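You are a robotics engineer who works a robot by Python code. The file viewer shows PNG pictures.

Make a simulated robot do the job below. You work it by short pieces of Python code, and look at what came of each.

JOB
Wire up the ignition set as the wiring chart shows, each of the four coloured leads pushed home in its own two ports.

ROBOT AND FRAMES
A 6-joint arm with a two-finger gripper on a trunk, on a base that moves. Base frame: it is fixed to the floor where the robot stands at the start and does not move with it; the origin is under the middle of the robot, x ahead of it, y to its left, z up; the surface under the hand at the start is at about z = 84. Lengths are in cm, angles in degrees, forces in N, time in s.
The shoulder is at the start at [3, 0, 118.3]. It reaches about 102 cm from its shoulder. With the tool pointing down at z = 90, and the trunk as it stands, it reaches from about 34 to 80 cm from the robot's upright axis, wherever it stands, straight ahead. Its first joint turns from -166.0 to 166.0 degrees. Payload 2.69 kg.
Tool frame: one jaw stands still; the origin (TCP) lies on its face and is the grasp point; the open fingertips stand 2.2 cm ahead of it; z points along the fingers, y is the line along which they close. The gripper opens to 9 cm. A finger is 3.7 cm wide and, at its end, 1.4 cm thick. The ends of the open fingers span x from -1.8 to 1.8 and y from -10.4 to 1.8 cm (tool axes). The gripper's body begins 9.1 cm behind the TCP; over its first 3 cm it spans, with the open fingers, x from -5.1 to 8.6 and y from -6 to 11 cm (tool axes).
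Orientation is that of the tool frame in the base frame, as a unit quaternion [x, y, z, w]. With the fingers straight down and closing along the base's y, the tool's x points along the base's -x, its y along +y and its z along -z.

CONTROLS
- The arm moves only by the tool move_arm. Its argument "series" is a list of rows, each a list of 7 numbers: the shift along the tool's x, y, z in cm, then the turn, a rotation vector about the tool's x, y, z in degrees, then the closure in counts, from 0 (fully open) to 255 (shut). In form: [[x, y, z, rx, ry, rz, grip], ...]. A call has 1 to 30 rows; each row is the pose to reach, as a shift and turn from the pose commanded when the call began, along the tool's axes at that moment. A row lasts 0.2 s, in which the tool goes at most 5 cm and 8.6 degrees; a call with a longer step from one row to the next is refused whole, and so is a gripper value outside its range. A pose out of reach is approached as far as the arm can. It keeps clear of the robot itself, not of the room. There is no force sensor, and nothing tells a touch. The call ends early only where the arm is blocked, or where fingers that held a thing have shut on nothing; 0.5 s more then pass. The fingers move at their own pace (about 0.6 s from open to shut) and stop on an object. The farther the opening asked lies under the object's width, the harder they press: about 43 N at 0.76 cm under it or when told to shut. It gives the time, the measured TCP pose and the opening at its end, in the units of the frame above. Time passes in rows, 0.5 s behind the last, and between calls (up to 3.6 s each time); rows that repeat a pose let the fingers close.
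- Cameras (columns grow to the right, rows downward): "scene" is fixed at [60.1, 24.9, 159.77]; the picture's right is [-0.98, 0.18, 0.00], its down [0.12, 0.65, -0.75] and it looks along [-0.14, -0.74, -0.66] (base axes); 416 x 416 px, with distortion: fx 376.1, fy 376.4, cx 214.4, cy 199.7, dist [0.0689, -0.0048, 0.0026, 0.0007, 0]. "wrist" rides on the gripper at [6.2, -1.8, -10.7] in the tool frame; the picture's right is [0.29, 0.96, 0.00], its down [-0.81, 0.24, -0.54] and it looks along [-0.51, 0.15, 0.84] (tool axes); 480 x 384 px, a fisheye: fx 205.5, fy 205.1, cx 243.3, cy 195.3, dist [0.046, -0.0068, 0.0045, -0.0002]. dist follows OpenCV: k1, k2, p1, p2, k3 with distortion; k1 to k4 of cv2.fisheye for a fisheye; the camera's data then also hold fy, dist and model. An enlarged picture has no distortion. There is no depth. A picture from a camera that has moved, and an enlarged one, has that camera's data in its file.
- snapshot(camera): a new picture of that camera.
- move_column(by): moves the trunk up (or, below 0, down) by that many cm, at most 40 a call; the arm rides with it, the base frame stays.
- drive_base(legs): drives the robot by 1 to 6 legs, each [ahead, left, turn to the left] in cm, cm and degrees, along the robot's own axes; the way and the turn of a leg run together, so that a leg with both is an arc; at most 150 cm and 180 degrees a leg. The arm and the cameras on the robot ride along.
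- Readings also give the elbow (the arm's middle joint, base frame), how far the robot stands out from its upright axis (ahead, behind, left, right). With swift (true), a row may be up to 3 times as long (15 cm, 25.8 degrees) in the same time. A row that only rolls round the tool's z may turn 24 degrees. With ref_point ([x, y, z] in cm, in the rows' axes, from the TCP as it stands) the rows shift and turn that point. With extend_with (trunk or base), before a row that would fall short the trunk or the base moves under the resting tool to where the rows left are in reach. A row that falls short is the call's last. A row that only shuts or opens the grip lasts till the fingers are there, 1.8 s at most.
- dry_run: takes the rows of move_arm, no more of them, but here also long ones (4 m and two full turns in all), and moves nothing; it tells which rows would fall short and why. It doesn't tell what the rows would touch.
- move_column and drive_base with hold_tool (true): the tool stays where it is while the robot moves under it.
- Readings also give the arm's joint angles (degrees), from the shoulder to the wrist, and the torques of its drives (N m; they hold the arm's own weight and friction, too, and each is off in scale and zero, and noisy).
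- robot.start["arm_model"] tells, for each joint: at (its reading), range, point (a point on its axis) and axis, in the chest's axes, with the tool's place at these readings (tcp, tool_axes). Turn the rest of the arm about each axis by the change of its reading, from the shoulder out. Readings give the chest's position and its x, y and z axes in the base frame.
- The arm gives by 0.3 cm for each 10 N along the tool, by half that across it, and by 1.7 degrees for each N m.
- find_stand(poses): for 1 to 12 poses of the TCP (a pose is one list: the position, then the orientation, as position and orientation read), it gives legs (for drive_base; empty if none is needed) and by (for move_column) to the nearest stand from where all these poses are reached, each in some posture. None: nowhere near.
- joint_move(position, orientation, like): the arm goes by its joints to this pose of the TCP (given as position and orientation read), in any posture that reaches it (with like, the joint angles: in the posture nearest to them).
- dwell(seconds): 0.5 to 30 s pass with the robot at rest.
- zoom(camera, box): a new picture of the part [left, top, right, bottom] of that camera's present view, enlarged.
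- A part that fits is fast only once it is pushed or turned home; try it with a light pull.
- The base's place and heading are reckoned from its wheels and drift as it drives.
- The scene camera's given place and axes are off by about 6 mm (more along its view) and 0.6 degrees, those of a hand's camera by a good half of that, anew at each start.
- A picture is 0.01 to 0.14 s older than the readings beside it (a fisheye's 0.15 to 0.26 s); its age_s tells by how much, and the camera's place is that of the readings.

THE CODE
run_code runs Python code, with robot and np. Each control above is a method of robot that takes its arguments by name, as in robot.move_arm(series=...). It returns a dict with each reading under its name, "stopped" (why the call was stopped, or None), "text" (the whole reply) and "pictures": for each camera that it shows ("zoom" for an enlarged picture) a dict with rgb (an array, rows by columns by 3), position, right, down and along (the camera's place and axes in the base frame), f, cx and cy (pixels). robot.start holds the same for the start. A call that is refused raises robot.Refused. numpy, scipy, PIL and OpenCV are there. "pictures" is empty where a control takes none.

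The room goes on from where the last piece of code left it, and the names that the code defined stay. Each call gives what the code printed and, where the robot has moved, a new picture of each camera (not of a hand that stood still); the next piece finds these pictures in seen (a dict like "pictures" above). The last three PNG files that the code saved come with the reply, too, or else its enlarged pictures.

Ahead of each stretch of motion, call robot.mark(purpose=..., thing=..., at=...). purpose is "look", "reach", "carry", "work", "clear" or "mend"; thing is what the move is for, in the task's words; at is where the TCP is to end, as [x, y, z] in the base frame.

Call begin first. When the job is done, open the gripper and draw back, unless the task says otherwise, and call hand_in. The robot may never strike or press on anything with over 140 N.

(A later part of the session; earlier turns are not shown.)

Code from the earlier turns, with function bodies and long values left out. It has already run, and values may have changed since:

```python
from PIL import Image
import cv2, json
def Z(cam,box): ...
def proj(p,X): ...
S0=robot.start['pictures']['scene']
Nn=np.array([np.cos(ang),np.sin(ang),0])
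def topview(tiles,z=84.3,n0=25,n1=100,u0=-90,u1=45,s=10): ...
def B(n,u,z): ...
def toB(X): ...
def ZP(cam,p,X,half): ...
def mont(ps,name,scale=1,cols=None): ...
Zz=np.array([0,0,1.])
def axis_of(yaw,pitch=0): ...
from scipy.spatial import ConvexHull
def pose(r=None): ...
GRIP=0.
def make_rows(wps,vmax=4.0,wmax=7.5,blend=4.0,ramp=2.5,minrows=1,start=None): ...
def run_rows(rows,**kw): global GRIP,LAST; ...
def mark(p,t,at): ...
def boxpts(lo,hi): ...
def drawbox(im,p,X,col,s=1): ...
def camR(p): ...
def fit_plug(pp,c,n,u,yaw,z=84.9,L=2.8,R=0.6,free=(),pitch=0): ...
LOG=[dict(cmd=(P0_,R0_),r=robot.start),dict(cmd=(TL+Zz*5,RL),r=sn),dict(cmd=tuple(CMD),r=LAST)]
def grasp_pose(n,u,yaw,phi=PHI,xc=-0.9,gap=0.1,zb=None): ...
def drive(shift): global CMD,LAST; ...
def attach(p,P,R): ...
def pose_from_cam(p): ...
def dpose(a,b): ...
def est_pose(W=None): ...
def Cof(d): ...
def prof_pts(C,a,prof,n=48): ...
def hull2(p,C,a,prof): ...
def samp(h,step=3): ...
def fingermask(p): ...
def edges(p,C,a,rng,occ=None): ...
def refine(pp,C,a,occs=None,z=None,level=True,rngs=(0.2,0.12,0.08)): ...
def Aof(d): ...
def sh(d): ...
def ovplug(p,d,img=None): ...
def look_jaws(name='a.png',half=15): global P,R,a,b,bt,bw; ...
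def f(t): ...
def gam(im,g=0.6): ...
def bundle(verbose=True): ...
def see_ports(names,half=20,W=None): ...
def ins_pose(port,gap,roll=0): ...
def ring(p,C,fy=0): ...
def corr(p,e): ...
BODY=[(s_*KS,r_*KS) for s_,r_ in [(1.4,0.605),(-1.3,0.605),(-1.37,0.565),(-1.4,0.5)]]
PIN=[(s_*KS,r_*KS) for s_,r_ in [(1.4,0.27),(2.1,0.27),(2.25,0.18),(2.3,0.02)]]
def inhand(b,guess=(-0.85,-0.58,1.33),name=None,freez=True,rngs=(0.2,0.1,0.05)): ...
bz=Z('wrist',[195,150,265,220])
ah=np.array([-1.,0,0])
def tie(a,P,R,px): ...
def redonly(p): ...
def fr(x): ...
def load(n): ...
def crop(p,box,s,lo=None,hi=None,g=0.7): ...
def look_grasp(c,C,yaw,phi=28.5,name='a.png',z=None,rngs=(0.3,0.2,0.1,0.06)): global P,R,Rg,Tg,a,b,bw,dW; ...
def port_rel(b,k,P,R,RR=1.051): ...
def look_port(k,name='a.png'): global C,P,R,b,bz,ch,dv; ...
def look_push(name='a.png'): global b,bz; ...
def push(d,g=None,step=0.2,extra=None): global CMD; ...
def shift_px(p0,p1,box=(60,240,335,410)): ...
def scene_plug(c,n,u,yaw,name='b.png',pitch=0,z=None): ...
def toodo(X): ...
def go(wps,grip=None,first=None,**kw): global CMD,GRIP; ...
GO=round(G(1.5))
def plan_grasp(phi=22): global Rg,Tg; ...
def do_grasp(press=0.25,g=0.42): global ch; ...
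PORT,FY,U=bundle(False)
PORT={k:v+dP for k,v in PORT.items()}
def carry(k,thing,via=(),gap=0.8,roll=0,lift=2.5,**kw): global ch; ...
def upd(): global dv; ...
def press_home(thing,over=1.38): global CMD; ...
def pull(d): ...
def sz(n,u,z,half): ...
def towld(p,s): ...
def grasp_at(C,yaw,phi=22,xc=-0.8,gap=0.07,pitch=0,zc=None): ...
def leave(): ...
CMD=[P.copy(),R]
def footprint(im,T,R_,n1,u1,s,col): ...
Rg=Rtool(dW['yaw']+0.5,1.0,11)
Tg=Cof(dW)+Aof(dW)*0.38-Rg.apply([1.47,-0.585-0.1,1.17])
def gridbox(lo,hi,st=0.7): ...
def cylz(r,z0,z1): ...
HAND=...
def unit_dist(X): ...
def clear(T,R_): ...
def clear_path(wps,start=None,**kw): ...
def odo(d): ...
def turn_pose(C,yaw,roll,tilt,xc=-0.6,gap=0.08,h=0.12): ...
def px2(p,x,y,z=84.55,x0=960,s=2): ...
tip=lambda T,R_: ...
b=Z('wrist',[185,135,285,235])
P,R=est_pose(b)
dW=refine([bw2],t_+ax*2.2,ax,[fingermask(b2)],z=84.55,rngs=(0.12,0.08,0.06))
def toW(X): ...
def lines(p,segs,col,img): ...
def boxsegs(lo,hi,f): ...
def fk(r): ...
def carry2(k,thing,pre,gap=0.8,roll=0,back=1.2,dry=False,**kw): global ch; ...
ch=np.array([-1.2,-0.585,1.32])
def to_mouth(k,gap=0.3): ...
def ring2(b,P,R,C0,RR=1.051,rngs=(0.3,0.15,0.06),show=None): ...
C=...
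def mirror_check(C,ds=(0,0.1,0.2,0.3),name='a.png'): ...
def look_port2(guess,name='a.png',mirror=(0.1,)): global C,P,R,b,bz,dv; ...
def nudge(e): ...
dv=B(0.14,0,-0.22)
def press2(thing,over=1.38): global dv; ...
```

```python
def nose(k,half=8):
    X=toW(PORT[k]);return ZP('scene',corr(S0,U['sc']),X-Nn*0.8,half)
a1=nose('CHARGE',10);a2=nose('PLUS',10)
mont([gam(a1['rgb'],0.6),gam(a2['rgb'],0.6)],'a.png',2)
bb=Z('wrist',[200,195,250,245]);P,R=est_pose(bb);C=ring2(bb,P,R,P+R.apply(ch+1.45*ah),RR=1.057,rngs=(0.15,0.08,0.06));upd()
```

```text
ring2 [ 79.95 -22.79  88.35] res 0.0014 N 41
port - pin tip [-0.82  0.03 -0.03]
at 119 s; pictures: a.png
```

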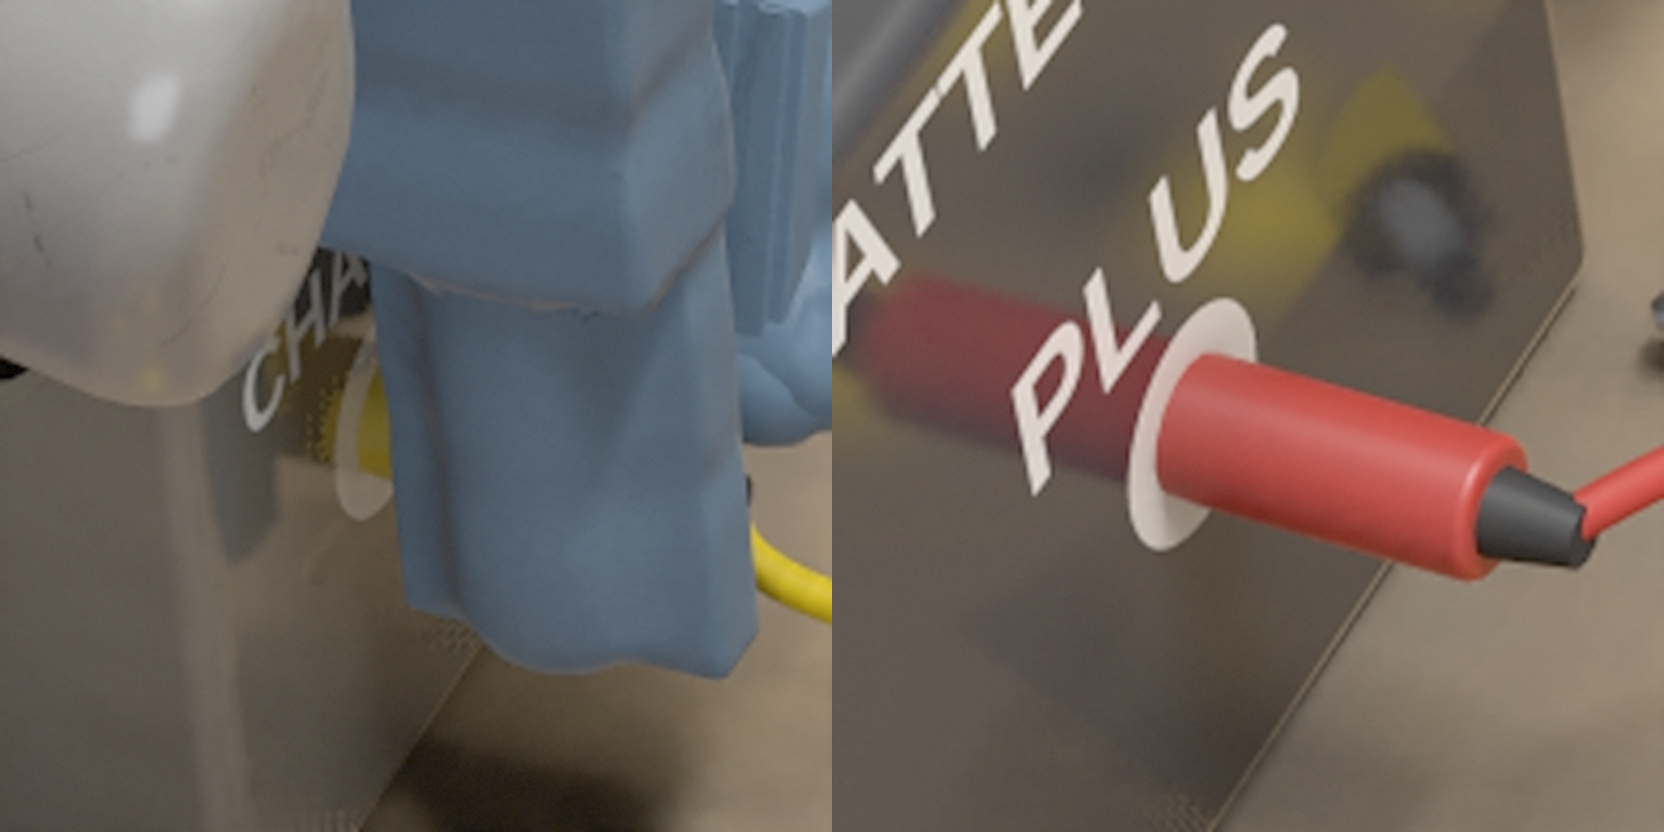

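```python
bz0=bz;push(axis_of(FY)*0.13);look_push('b.png');print(shift_px(bz0,bz,(60,255,335,420)))
mark('work','light pull on the yellow plug in Magneto CHARGE',CMD[0]-axis_of(FY)*0.76);pull(0.76)
```

```text
t 119.6 TCP(n,u,z) [ 77.22 -22.28  89.78] open 0.85 stopped None 
  j [43.5, 64.4, 0.0, 61.3, -0.1, 54.9, -13.1] tq [-1.39, -29.98, -0.19, -15.69, 0.87, -3.71, -0.11] trunk [-25.2, 28.8]
in hand [-1.182 -0.546  1.399] [0.006, 0.055, 0.022, 0.016]
(np.int64(0), np.int64(-1), 1.0, 'cm in', np.float64(0.01))
t 120.4 TCP(n,u,z) [ 77.2  -22.27  89.76] open 0.85 stopped None 
  j [43.6, 63.5, 0.0, 63.0, 0.0, 53.5, -13.2] tq [-0.17, -28.32, 0.01, -10.41, 0.52, 0.19, -0.12] trunk [-25.2, 28.8]
in hand [-1.166 -0.545  1.37 ] [0.005, 0.051, 0.022, 0.019]
(np.int64(0), np.int64(1), 1.0, 'cm in', np.float64(-0.01))
at 120 s; pictures: scene, wrist, b.png, a.png
```

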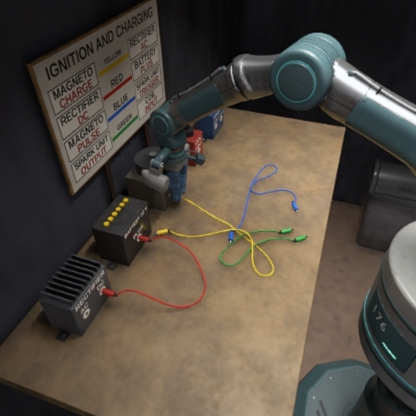

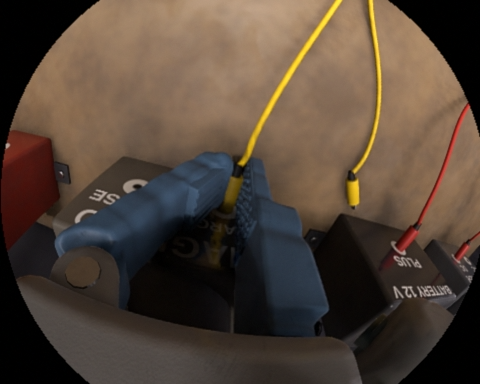

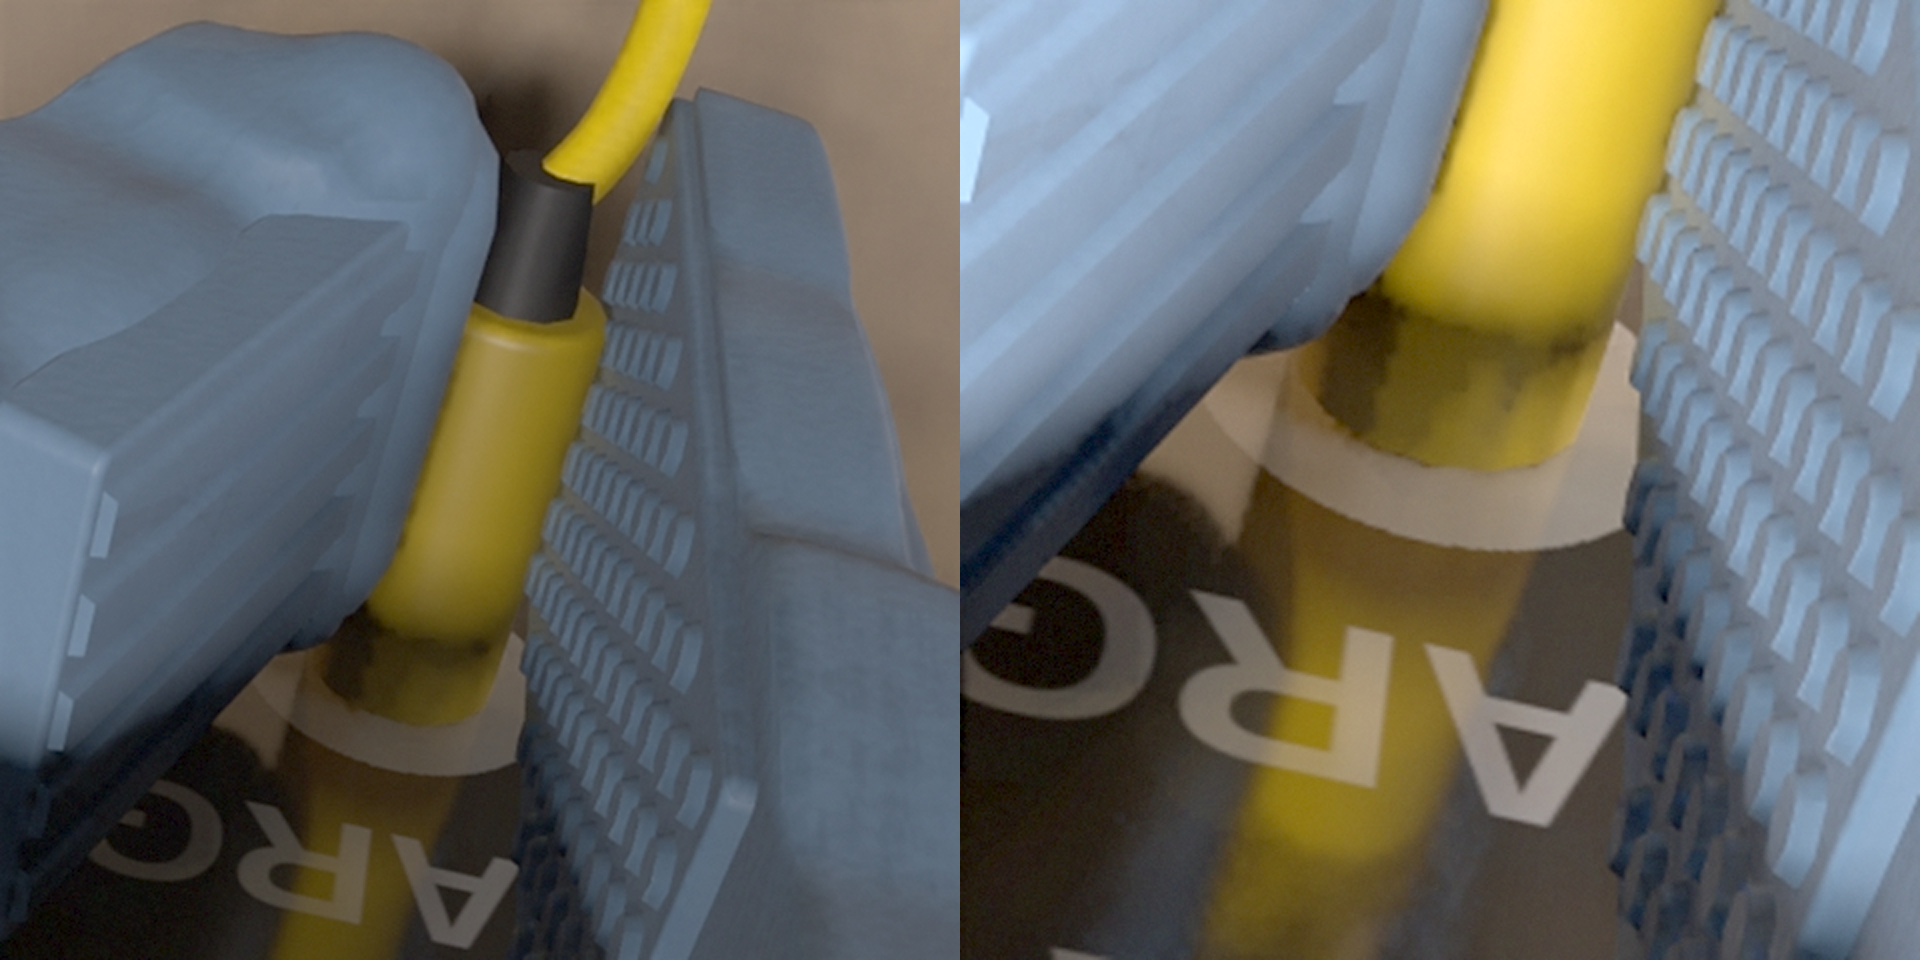

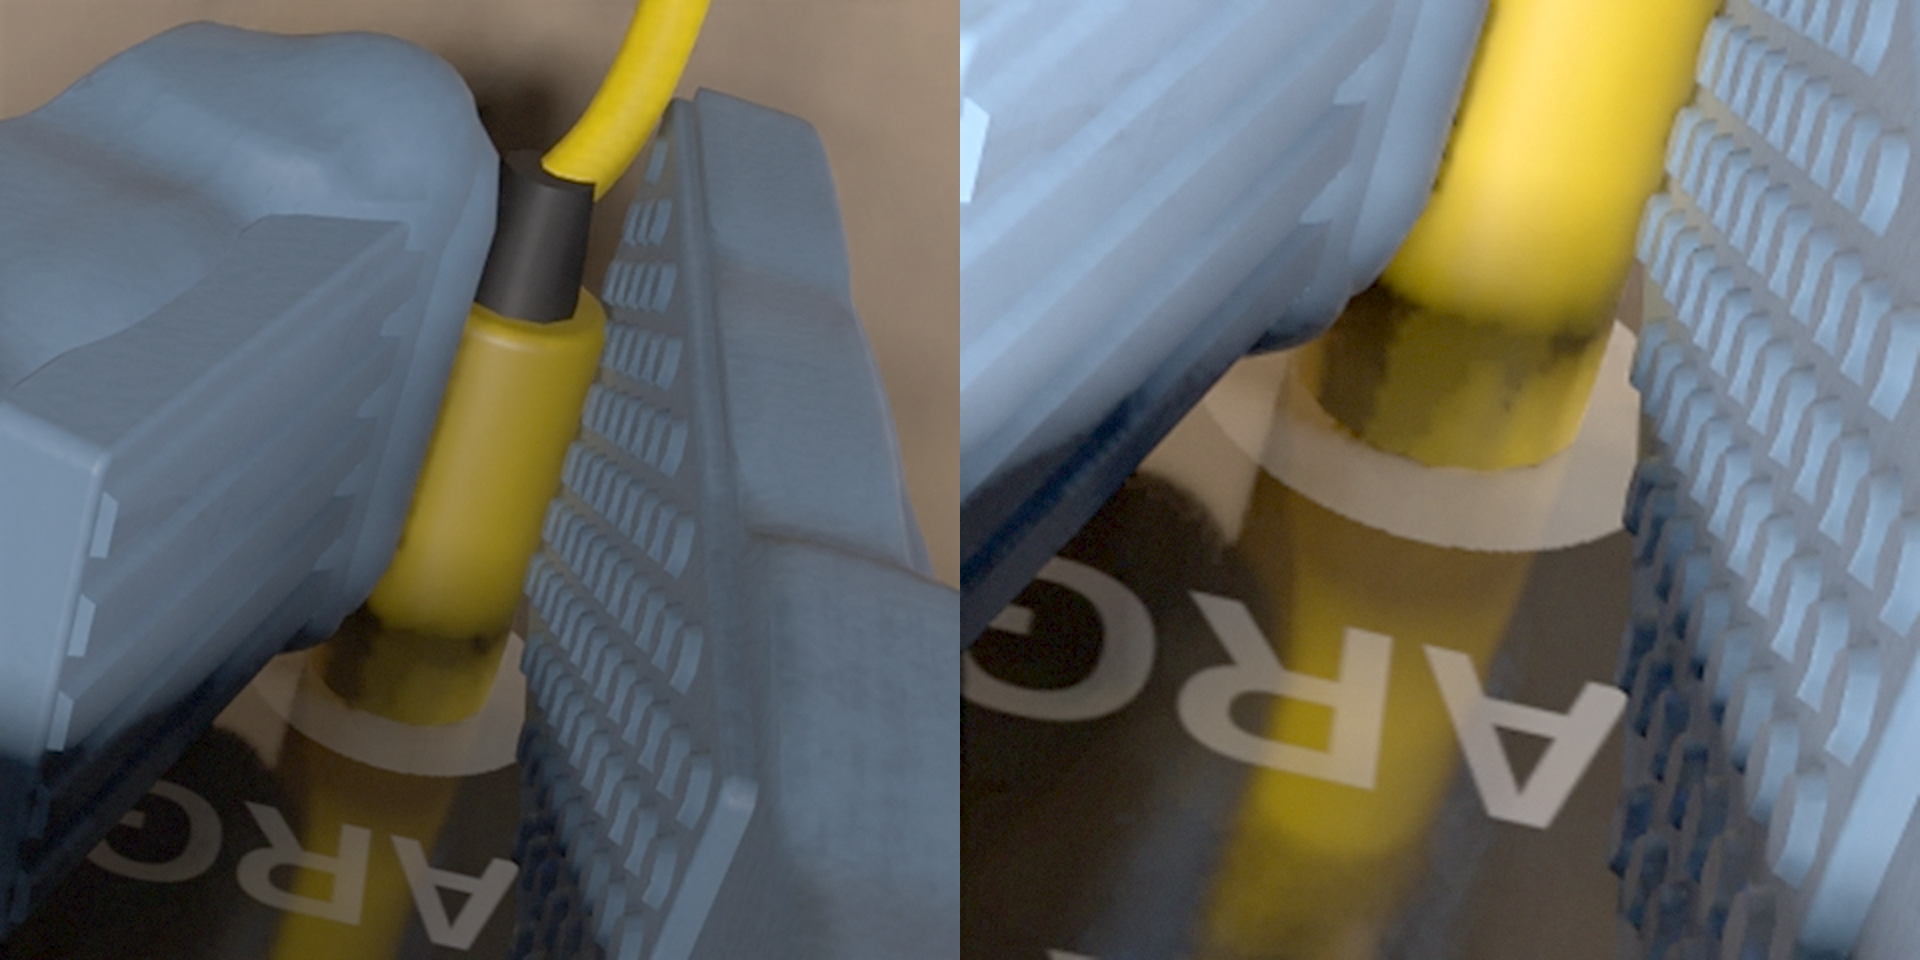

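```python
pull(0.17)
dYa=scene_plug('Y',76.4,-11,38);CYa=odo(dYa);print(toB(CYa))
tiles=[sz(n_,u_,84.3,42) for n_ in (48,68) for u_ in (10,-10,-32,-58)]
Image.fromarray(np.asarray(gam(topview(tiles,84.3,35,85,-70,25,14),0.8)).astype(np.uint8)).save('c.png')
```

```text
t 121.0 TCP(n,u,z) [ 77.19 -22.27  89.74] open 0.85 stopped None 
  j [43.6, 62.9, 0.0, 64.1, 0.0, 52.6, -13.3] tq [1.3, -26.79, 0.04, -7.12, -0.01, 1.88, 0.03] trunk [-25.2, 28.8]
in hand [-1.128 -0.569  1.293] [0.005, 0.033, 0.024, 0.014]
(np.int64(-1), np.int64(2), 0.99, 'cm in', np.float64(-0.02))
{'n': 76.774, 'u': -11.09, 'z': 84.415, 'yaw': 37.338, 'pitch': 0.0, 'res': 0.013, 'N': 148.0}
[ 77.03936182 -11.00196888  84.55      ]
at 121 s; pictures: scene, wrist, a.png, b.png, c.png
```

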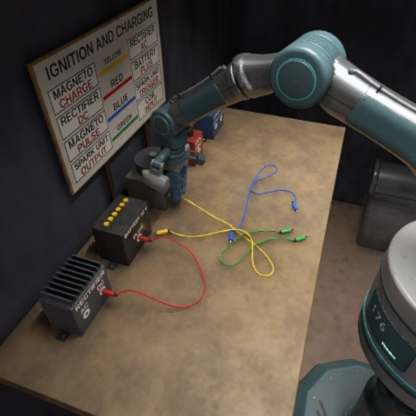

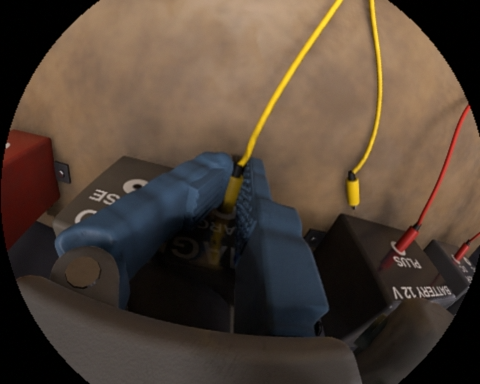

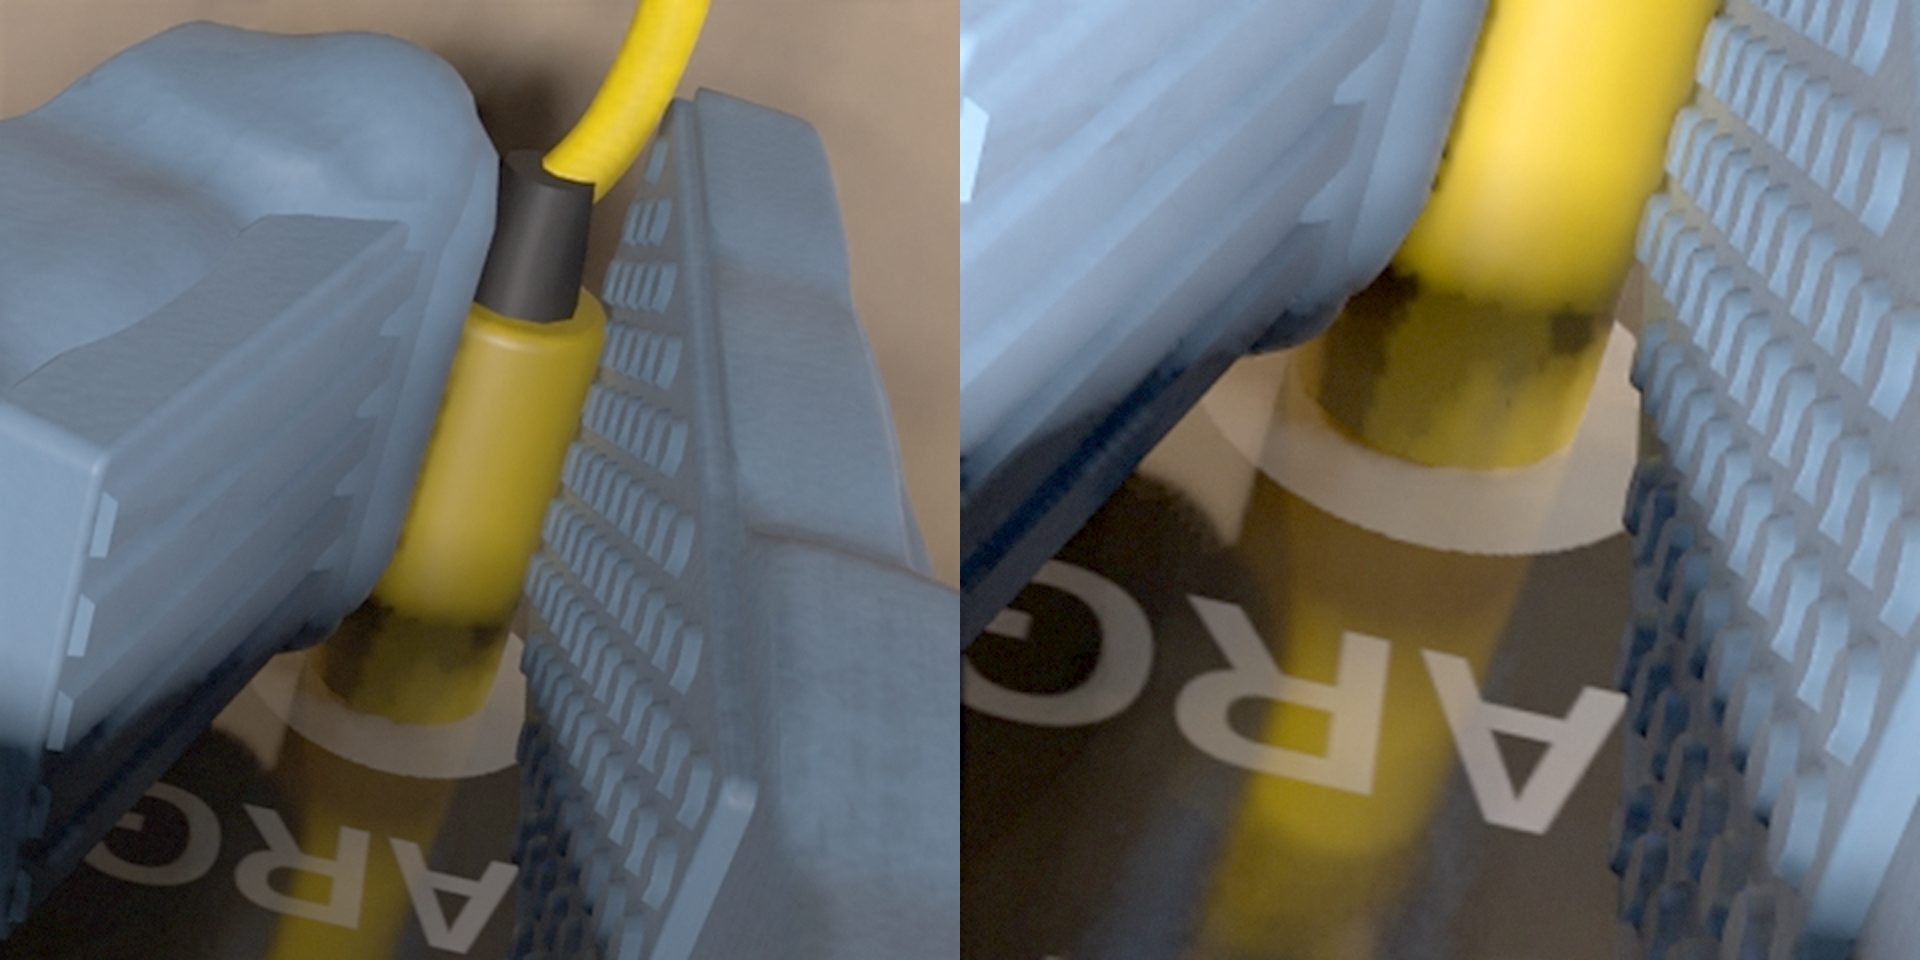

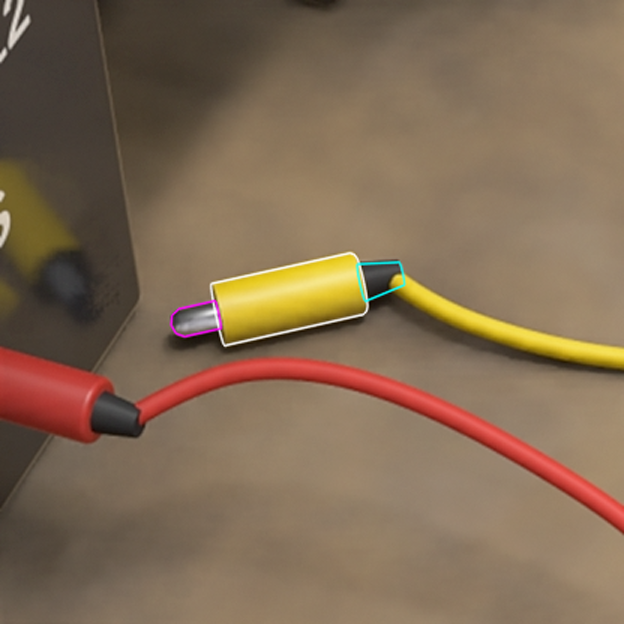

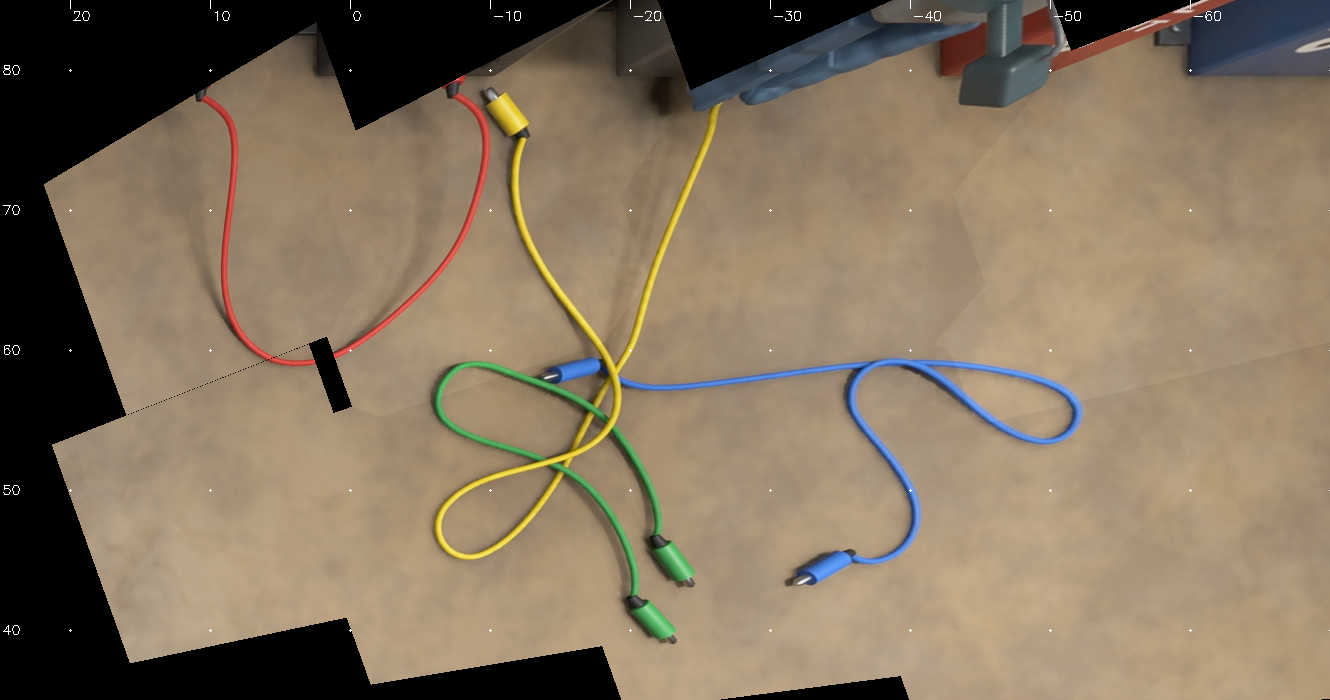

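```python
y0=37.3;tail=CYa-axis_of(y0)*2.2
for yw in (37,28,20,10,0,-10):
    Ct=tail+axis_of(yw)*2.2;print(yw,toB(Ct).round(2),'grasp',clear(*grasp_at(Ct,yw,xc=-1.0)),clear(*grasp_at(Ct-Nn,yw,xc=-1.0)),clear(*grasp_at(Ct-2*Nn,yw,xc=-1.0)))
    for roll in (0,6,12,17,22):
        print('    ',roll,[(tl,)+clear(*turn_pose(Ct,yw,roll,tl,xc=-0.5)) for tl in (0,6,11,16)])
```

```text
37 [ 77.05 -11.01  84.55] grasp (-0.85, 'body', 'mag') (-0.65, 'body', 'mag') (-0.24, 'body', 'mag')
     0 [(0, -0.61, 'box', 'bat'), (6, 0.02, 'box', 'bat'), (11, 0.59, 'box', 'bat'), (16, 1.54, 'box', 'bat')]
     6 [(0, -0.77, 'box', 'bat'), (6, -0.14, 'box', 'bat'), (11, 0.45, 'box', 'bat'), (16, 1.44, 'body', 'mag')]
     12 [(0, -0.79, 'box', 'bat'), (6, -0.16, 'box', 'bat'), (11, 0.26, 'body', 'mag'), (16, 0.39, 'body', 'mag')]
     17 [(0, -0.8, 'box', 'bat'), (6, -0.45, 'body', 'mag'), (11, -0.37, 'body', 'mag'), (16, -0.29, 'body', 'mag')]
     22 [(0, -1.09, 'body', 'mag'), (6, -1.09, 'body', 'mag'), (11, -1.02, 'body', 'mag'), (16, -0.91, 'body', 'mag')]
28 [ 77.23 -11.3   84.55] grasp (-1.08, 'body', 'mag') (-0.76, 'body', 'mag') (-0.67, 'body', 'mag')
     0 [(0, -0.61, 'box', 'bat'), (6, 0.02, 'box', 'bat'), (11, 0.62, 'box', 'bat'), (16, 1.63, 'box', 'bat')]
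     6 [(0, -0.64, 'box', 'bat'), (6, -0.01, 'box', 'bat'), (11, 0.65, 'box', 'bat'), (16, 1.44, 'body', 'mag')]
     12 [(0, -0.6, 'box', 'bat'), (6, -0.03, 'box', 'bat'), (11, 0.25, 'body', 'mag'), (16, 0.28, 'body', 'mag')]
     17 [(0, -0.39, 'body', 'mag'), (6, -0.53, 'body', 'mag'), (11, -0.42, 'body', 'mag'), (16, -0.33, 'body', 'mag')]
     22 [(0, -1.13, 'body', 'mag'), (6, -1.0, 'body', 'mag'), (11, -0.92, 'body', 'mag'), (16, -0.94, 'body', 'mag')]
20 [ 77.36 -11.58  84.55] grasp (-1.3, 'body', 'mag') (-1.15, 'body', 'mag') (-0.3, 'body', 'mag')
     0 [(0, -0.61, 'box', 'bat'), (6, 0.02, 'box', 'bat'), (11, 0.62, 'box', 'bat'), (16, 1.63, 'box', 'bat')]
     6 [(0, -0.57, 'box', 'bat'), (6, 0.06, 'box', 'bat'), (11, 0.68, 'box', 'bat'), (16, 1.48, 'body', 'mag')]
     12 [(0, -0.28, 'box', 'bat'), (6, 0.16, 'body', 'mag'), (11, 0.14, 'body', 'mag'), (16, 0.49, 'body', 'mag')]
     17 [(0, -0.62, 'body', 'mag'), (6, -0.6, 'body', 'mag'), (11, -0.56, 'body', 'mag'), (16, 0.04, 'body', 'mag')]
     22 [(0, -1.36, 'body', 'mag'), (6, -1.21, 'body', 'mag'), (11, -1.09, 'body', 'mag'), (16, -0.41, 'body', 'mag')]
10 [ 77.46 -11.95  84.55] grasp (-0.82, 'body', 'mag') (0.09, 'body', 'mag') (1.09, 'body', 'mag')
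     0 [(0, -0.61, 'box', 'bat'), (6, -0.02, 'box', 'bat'), (11, 0.57, 'box', 'bat'), (16, 1.53, 'box', 'bat')]
     6 [(0, -0.27, 'box', 'bat'), (6, 0.07, 'box', 'bat'), (11, 0.64, 'box', 'bat'), (16, 1.61, 'box', 'bat')]
     12 [(0, -0.32, 'body', 'mag'), (6, 0.0, 'body', 'mag'), (11, 0.83, 'body', 'mag'), (16, 1.67, 'body', 'mag')]
     17 [(0, -1.09, 'body', 'mag'), (6, -0.21, 'body', 'mag'), (11, 0.56, 'body', 'mag'), (16, 1.34, 'body', 'mag')]
     22 [(0, -1.3, 'body', 'mag'), (6, -0.42, 'body', 'mag'), (11, 0.29, 'body', 'mag'), (16, 1.01, 'body', 'mag')]
0 [ 77.49 -12.34  84.55] grasp (0.74, 'body', 'mag') (1.01, 'hous', 'bat') (1.14, 'box', 'mag')
     0 [(0, -0.61, 'hous', 'bat'), (6, -0.04, 'box', 'bat'), (11, 0.44, 'box', 'bat'), (16, 1.28, 'box', 'bat')]
     6 [(0, 0.06, 'hous', 'bat'), (6, 0.62, 'hous', 'bat'), (11, 1.05, 'box', 'bat'), (16, 1.44, 'fix', 'bat')]
     12 [(0, 0.24, 'body', 'mag'), (6, 1.16, 'hous', 'bat'), (11, 1.48, 'fix', 'bat'), (16, 1.5, 'fix', 'bat')]
     17 [(0, 0.24, 'body', 'mag'), (6, 1.17, 'body', 'mag'), (11, 1.52, 'fix', 'bat'), (16, 1.54, 'fix', 'bat')]
     22 [(0, 0.24, 'body', 'mag'), (6, 1.09, 'body', 'mag'), (11, 1.41, 'box', 'mag'), (16, 1.58, 'fix', 'bat')]
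-10 [ 77.46 -12.72  84.55] grasp (0.28, 'box', 'mag') (0.41, 'box', 'mag') (1.13, 'hous', 'bat')
     0 [(0, -0.61, 'hous', 'bat'), (6, -0.26, 'hous', 'bat'), (11, 0.06, 'hous', 'bat'), (16, 0.52, 'hous', 'bat')]
     6 [(0, 0.06, 'hous', 'bat'), (6, 0.48, 'hous', 'bat'), (11, 0.93, 'hous', 'bat'), (16, 1.18, 'fix', 'bat')]
     12 [(0, 0.6, 'hous', 'bat'), (6, 1.05, 'hous', 'bat'), (11, 1.21, 'fix', 'bat'), (16, 1.22, 'fix', 'bat')]
     17 [(0, 0.94, 'hous', 'bat'), (6, 1.22, 'fix', 'bat'), (11, 1.24, 'fix', 'bat'), (16, 1.27, 'fix', 'bat')]
     22 [(0, 0.03, 'box', 'mag'), (6, 0.44, 'box', 'mag'), (11, 0.98, 'box', 'mag'), (16, 1.33, 'fix', 'bat')]
at 121 s; pictures: none, as the robot has not moved
```

```python
def sweepYa(C,y0,show=False):
    piv=C-axis_of(y0)*1.2;out=[]
    for i,(yw,roll,tl,xc) in enumerate(((y0,6,19,0.5),(22,8,18,0.35),(10,12,15,0.05),(0,16,9,-0.35),(-3,19,4,-0.65))):
        Ct=piv+axis_of(yw)*1.2;T,R_=turn_pose(Ct,yw,roll,tl,xc=xc,gap=0.14*(i==0),h=0.12);out.append((T,R_,GO))
        if show: print(toB(Ct).round(2),toB(T).round(2),clear(T,R_),toB(T+R_.apply([1.5,0,2.2])).round(2),R_.inv().apply(Ct-T).round(2))
    return out
CYa2=CYa-Nn*0.15
sw=sweepYa(CYa2,37.5,True);print(clear_path(sw[1:],start=sw[0][:2],blend=0.3))
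c0=[CMD[0]+axis_of(FY)*0.22,CMD[1]]
wps=[(c0[0]+B(0,0.3,1.5),c0[1],GO),(c0[0]+B(-1.5,0.6,3.5),c0[1],GO),(sw[0][0]+B(-1.2,-1,4.6),sw[0][1],GO),(sw[0][0]+B(0,0.2,1.6),sw[0][1],GO)]
print(clear_path(wps,start=c0,blend=1.5))
for w in wps:
    print(toB(w[0]).round(1),{k:round(float(np.linalg.norm(w[0]+w[1].apply(v)-B(77,-22.8,88.4),axis=1).min()),1) for k,v in HAND.items()},min(round(float(np.linalg.norm(w[0]+w[1].apply(v)-B(77.5,-4.1,88.4),axis=1).min()),1) for k,v in HAND.items()))
```

```text
[ 76.89 -11.    84.55] [ 76.48 -10.63  86.63] (0.99, 'mov', 'bat') [ 75.78 -10.88  84.07] [ 0.58 -0.75  1.93]
[ 77.05 -11.28  84.55] [ 76.72 -11.04  86.61] (1.15, 'body', 'mag') [ 75.91 -11.04  84.07] [ 0.43 -0.62  1.95]
[ 77.12 -11.52  84.55] [ 76.67 -11.38  86.54] (1.3, 'body', 'mag') [ 75.72 -11.08  84.07] [ 0.11 -0.64  1.94]
[ 77.14 -11.73  84.55] [ 76.51 -11.64  86.39] (1.68, 'fix', 'bat') [ 75.36 -11.03  84.07] [-0.33 -0.62  1.82]
[ 77.14 -11.8   84.55] [ 76.36 -11.76  86.25] (1.44, 'hous', 'bat') [ 75.05 -10.97  84.07] [-0.65 -0.57  1.65]
(0.93, 'body', 'mag')
(0.78, 'fix', 'mag')
[ 77.3 -21.7  91.3] {'fix': 1.3, 'mov': 2.1, 'cheek': 10.8, 'body': 12.0, 'box': 12.4, 'cam': 12.3, 'hous': 14.5, 'wrist': 15.4} 13.7
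[ 75.8 -21.4  93.3] {'fix': 3.1, 'mov': 4.1, 'cheek': 12.7, 'body': 14.0, 'box': 14.1, 'cam': 14.6, 'hous': 16.3, 'wrist': 17.3} 15.4
[ 75.3 -11.6  91.2] {'fix': 10.9, 'mov': 7.3, 'cheek': 9.5, 'body': 10.4, 'box': 15.1, 'cam': 11.0, 'hous': 19.2, 'wrist': 14.3} 5.3
[ 76.5 -10.4  88.2] {'fix': 10.9, 'mov': 7.0, 'cheek': 7.4, 'body': 7.8, 'box': 13.7, 'cam': 8.4, 'hous': 17.8, 'wrist': 11.7} 4.0
at 121 s; pictures: none, as the robot has not moved
```

```python
def release_and_go(wps,relax=0.15,**kw):
    global CMD,GRIP
    v=CMD[1].inv().apply(axis_of(FY)*relax);g0=GRIP;GRIP=float(round(GO))
    rows=make_rows(wps,start=(CMD[0]+axis_of(FY)*relax,CMD[1]),**kw)
    rows=[[*map(float,v),0,0,0,g0],[*map(float,v),0,0,0,GRIP]]+[[r[0]+v[0],r[1]+v[1],r[2]+v[2]]+r[3:] for r in rows];rows.append(rows[-1])
    rows=[[float(x) for x in r] for r in rows]
    if len(rows)>30: GRIP=g0;raise ValueError(len(rows))
    r=run_rows(rows);CMD=[np.array(wps[-1][0],float),wps[-1][1]];LOG.append(dict(cmd=tuple(CMD),r=r));print('  rows',len(rows),'err',dpose(pose(r),CMD))
    if r['stopped']: CMD=list(pose(r));raise RuntimeError(r['stopped'])
mark('reach','second plug of the yellow lead',sw[0][0])
release_and_go(wps,relax=0.2,vmax=2.2,blend=1.5,ramp=3)
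look_grasp('Y',CYa2,37.5,22,rngs=(0.45,0.3,0.2,0.1,0.06));print(R.inv().apply(Cof(dW)-P))
mont([gam(nose('CHARGE',12)['rgb'],0.6)],'b.png',2)
```

```text
t 124.3 TCP(n,u,z) [ 76.61 -10.54  88.05] open 1.44 stopped None 
  j [40.4, 58.2, 0.0, 80.9, 31.6, 36.4, -73.4] tq [1.33, -28.36, -0.09, -10.06, 0.38, -0.05, 0.03] trunk [-25.2, 28.8]
  rows 15 err [ 0.13 -0.1  -0.18  0.09 -0.04 -0.16]
{'n': 77.046, 'u': -10.932, 'z': 84.635, 'yaw': 37.229, 'pitch': 0.0, 'res': 0.005, 'N': 107.0} TCP [ 76.5  -10.55  88.02] to go [-0.18 -0.75 -2.    1.1  24.65  2.61]
[ 0.91526696 -0.97442892  3.17709404]
at 124 s; pictures: scene, wrist, a.png, b.png
```

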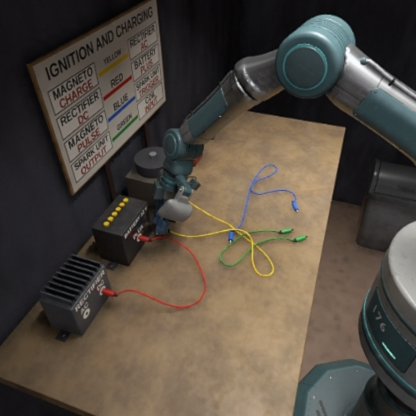

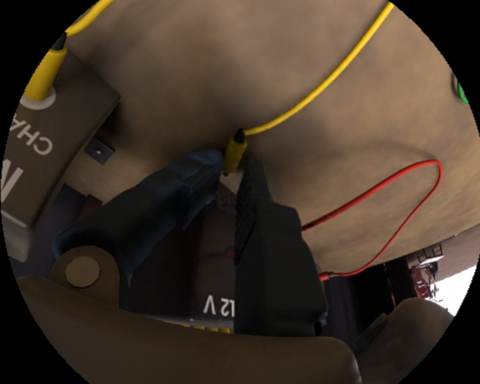

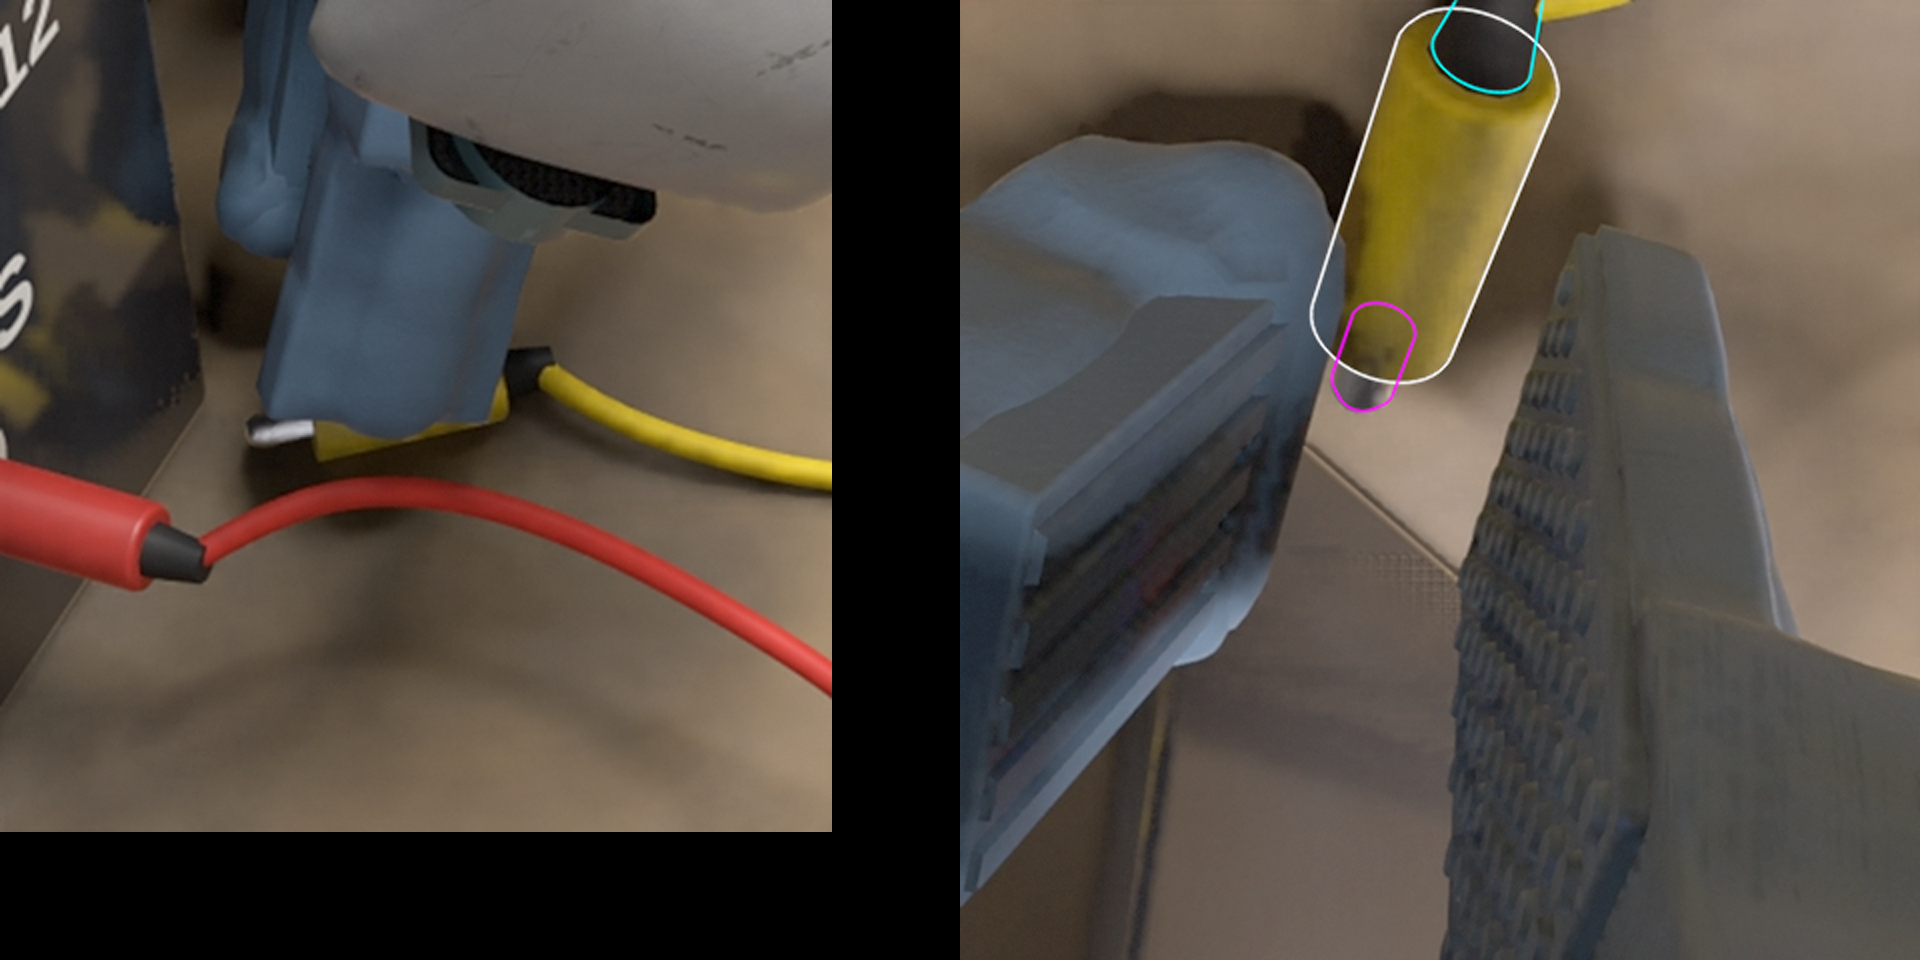

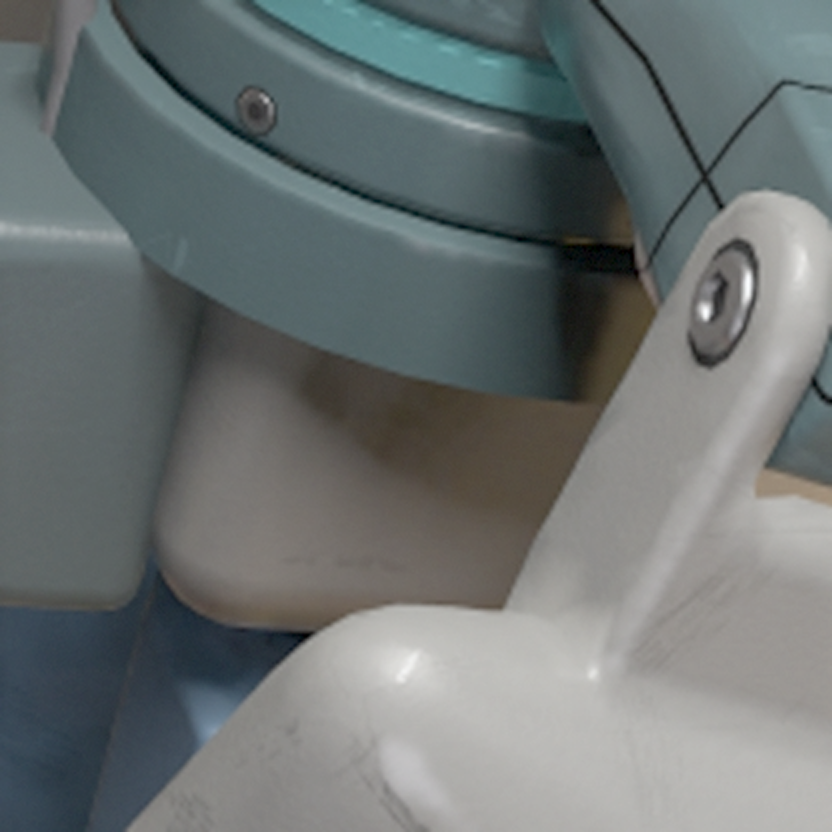

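```python
C=Cof(dW).copy();C[2]=84.6;D=(CMD[0]-P);print(toB(D))
sw=sweepYa(C,dW['yaw'],True);path=[(T+D,R_,GO) for T,R_,g in sw]
mark('work','turn the second plug of the yellow lead away from the battery',sw[-1][0])
go(path,vmax=0.8,wmax=7,blend=0.15,ramp=1.5,grip=GRIP)
P,R=pose();Cg=P+R.apply([-0.7,-0.6,1.55]);Cg[2]=84.6
look_grasp('Y',Cg,-3,22,rngs=(0.45,0.3,0.2,0.1,0.06));print(R.inv().apply(Cof(dW)-P),clear(Tg,Rg))
```

```text
[-0.02431427  0.11648857  0.20951203]
[ 77.05 -10.93  84.6 ] [ 76.64 -10.56  86.68] (0.82, 'mov', 'bat') [ 75.93 -10.81  84.12] [ 0.58 -0.75  1.93]
[ 77.2  -11.21  84.6 ] [ 76.88 -10.97  86.66] (1.18, 'body', 'mag') [ 76.06 -10.97  84.12] [ 0.43 -0.62  1.95]
[ 77.27 -11.45  84.6 ] [ 76.83 -11.31  86.59] (1.14, 'body', 'mag') [ 75.87 -11.01  84.12] [ 0.11 -0.64  1.94]
[ 77.29 -11.66  84.6 ] [ 76.66 -11.56  86.44] (1.52, 'fix', 'bat') [ 75.51 -10.96  84.12] [-0.33 -0.62  1.82]
[ 77.29 -11.72  84.6 ] [ 76.52 -11.68  86.3 ] (1.46, 'hous', 'bat') [ 75.2  -10.89  84.12] [-0.65 -0.57  1.65]
t 127.0 TCP(n,u,z) [ 76.33 -11.76  86.36] open 1.44 stopped None 
  j [41.9, 63.3, 0.0, 72.2, 27.1, 46.8, -28.6] tq [1.19, -29.29, -0.1, -10.32, 0.49, 0.09, -0.03] trunk [-25.2, 28.8]
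  rows 11 err [-0.16 -0.2  -0.15 -0.02  0.02 -0.01]
{'n': 76.646, 'u': -12.129, 'z': 84.605, 'yaw': 6.039, 'pitch': 0.0, 'res': 0.005, 'N': 101.0} TCP [ 76.4  -11.81  86.24] to go [-0.56 -0.26 -0.25  2.92  4.05  9.05]
[-0.14861634 -0.82651559  1.45982692] (0.36, 'body', 'mag')
at 127 s; pictures: scene, wrist, a.png
```

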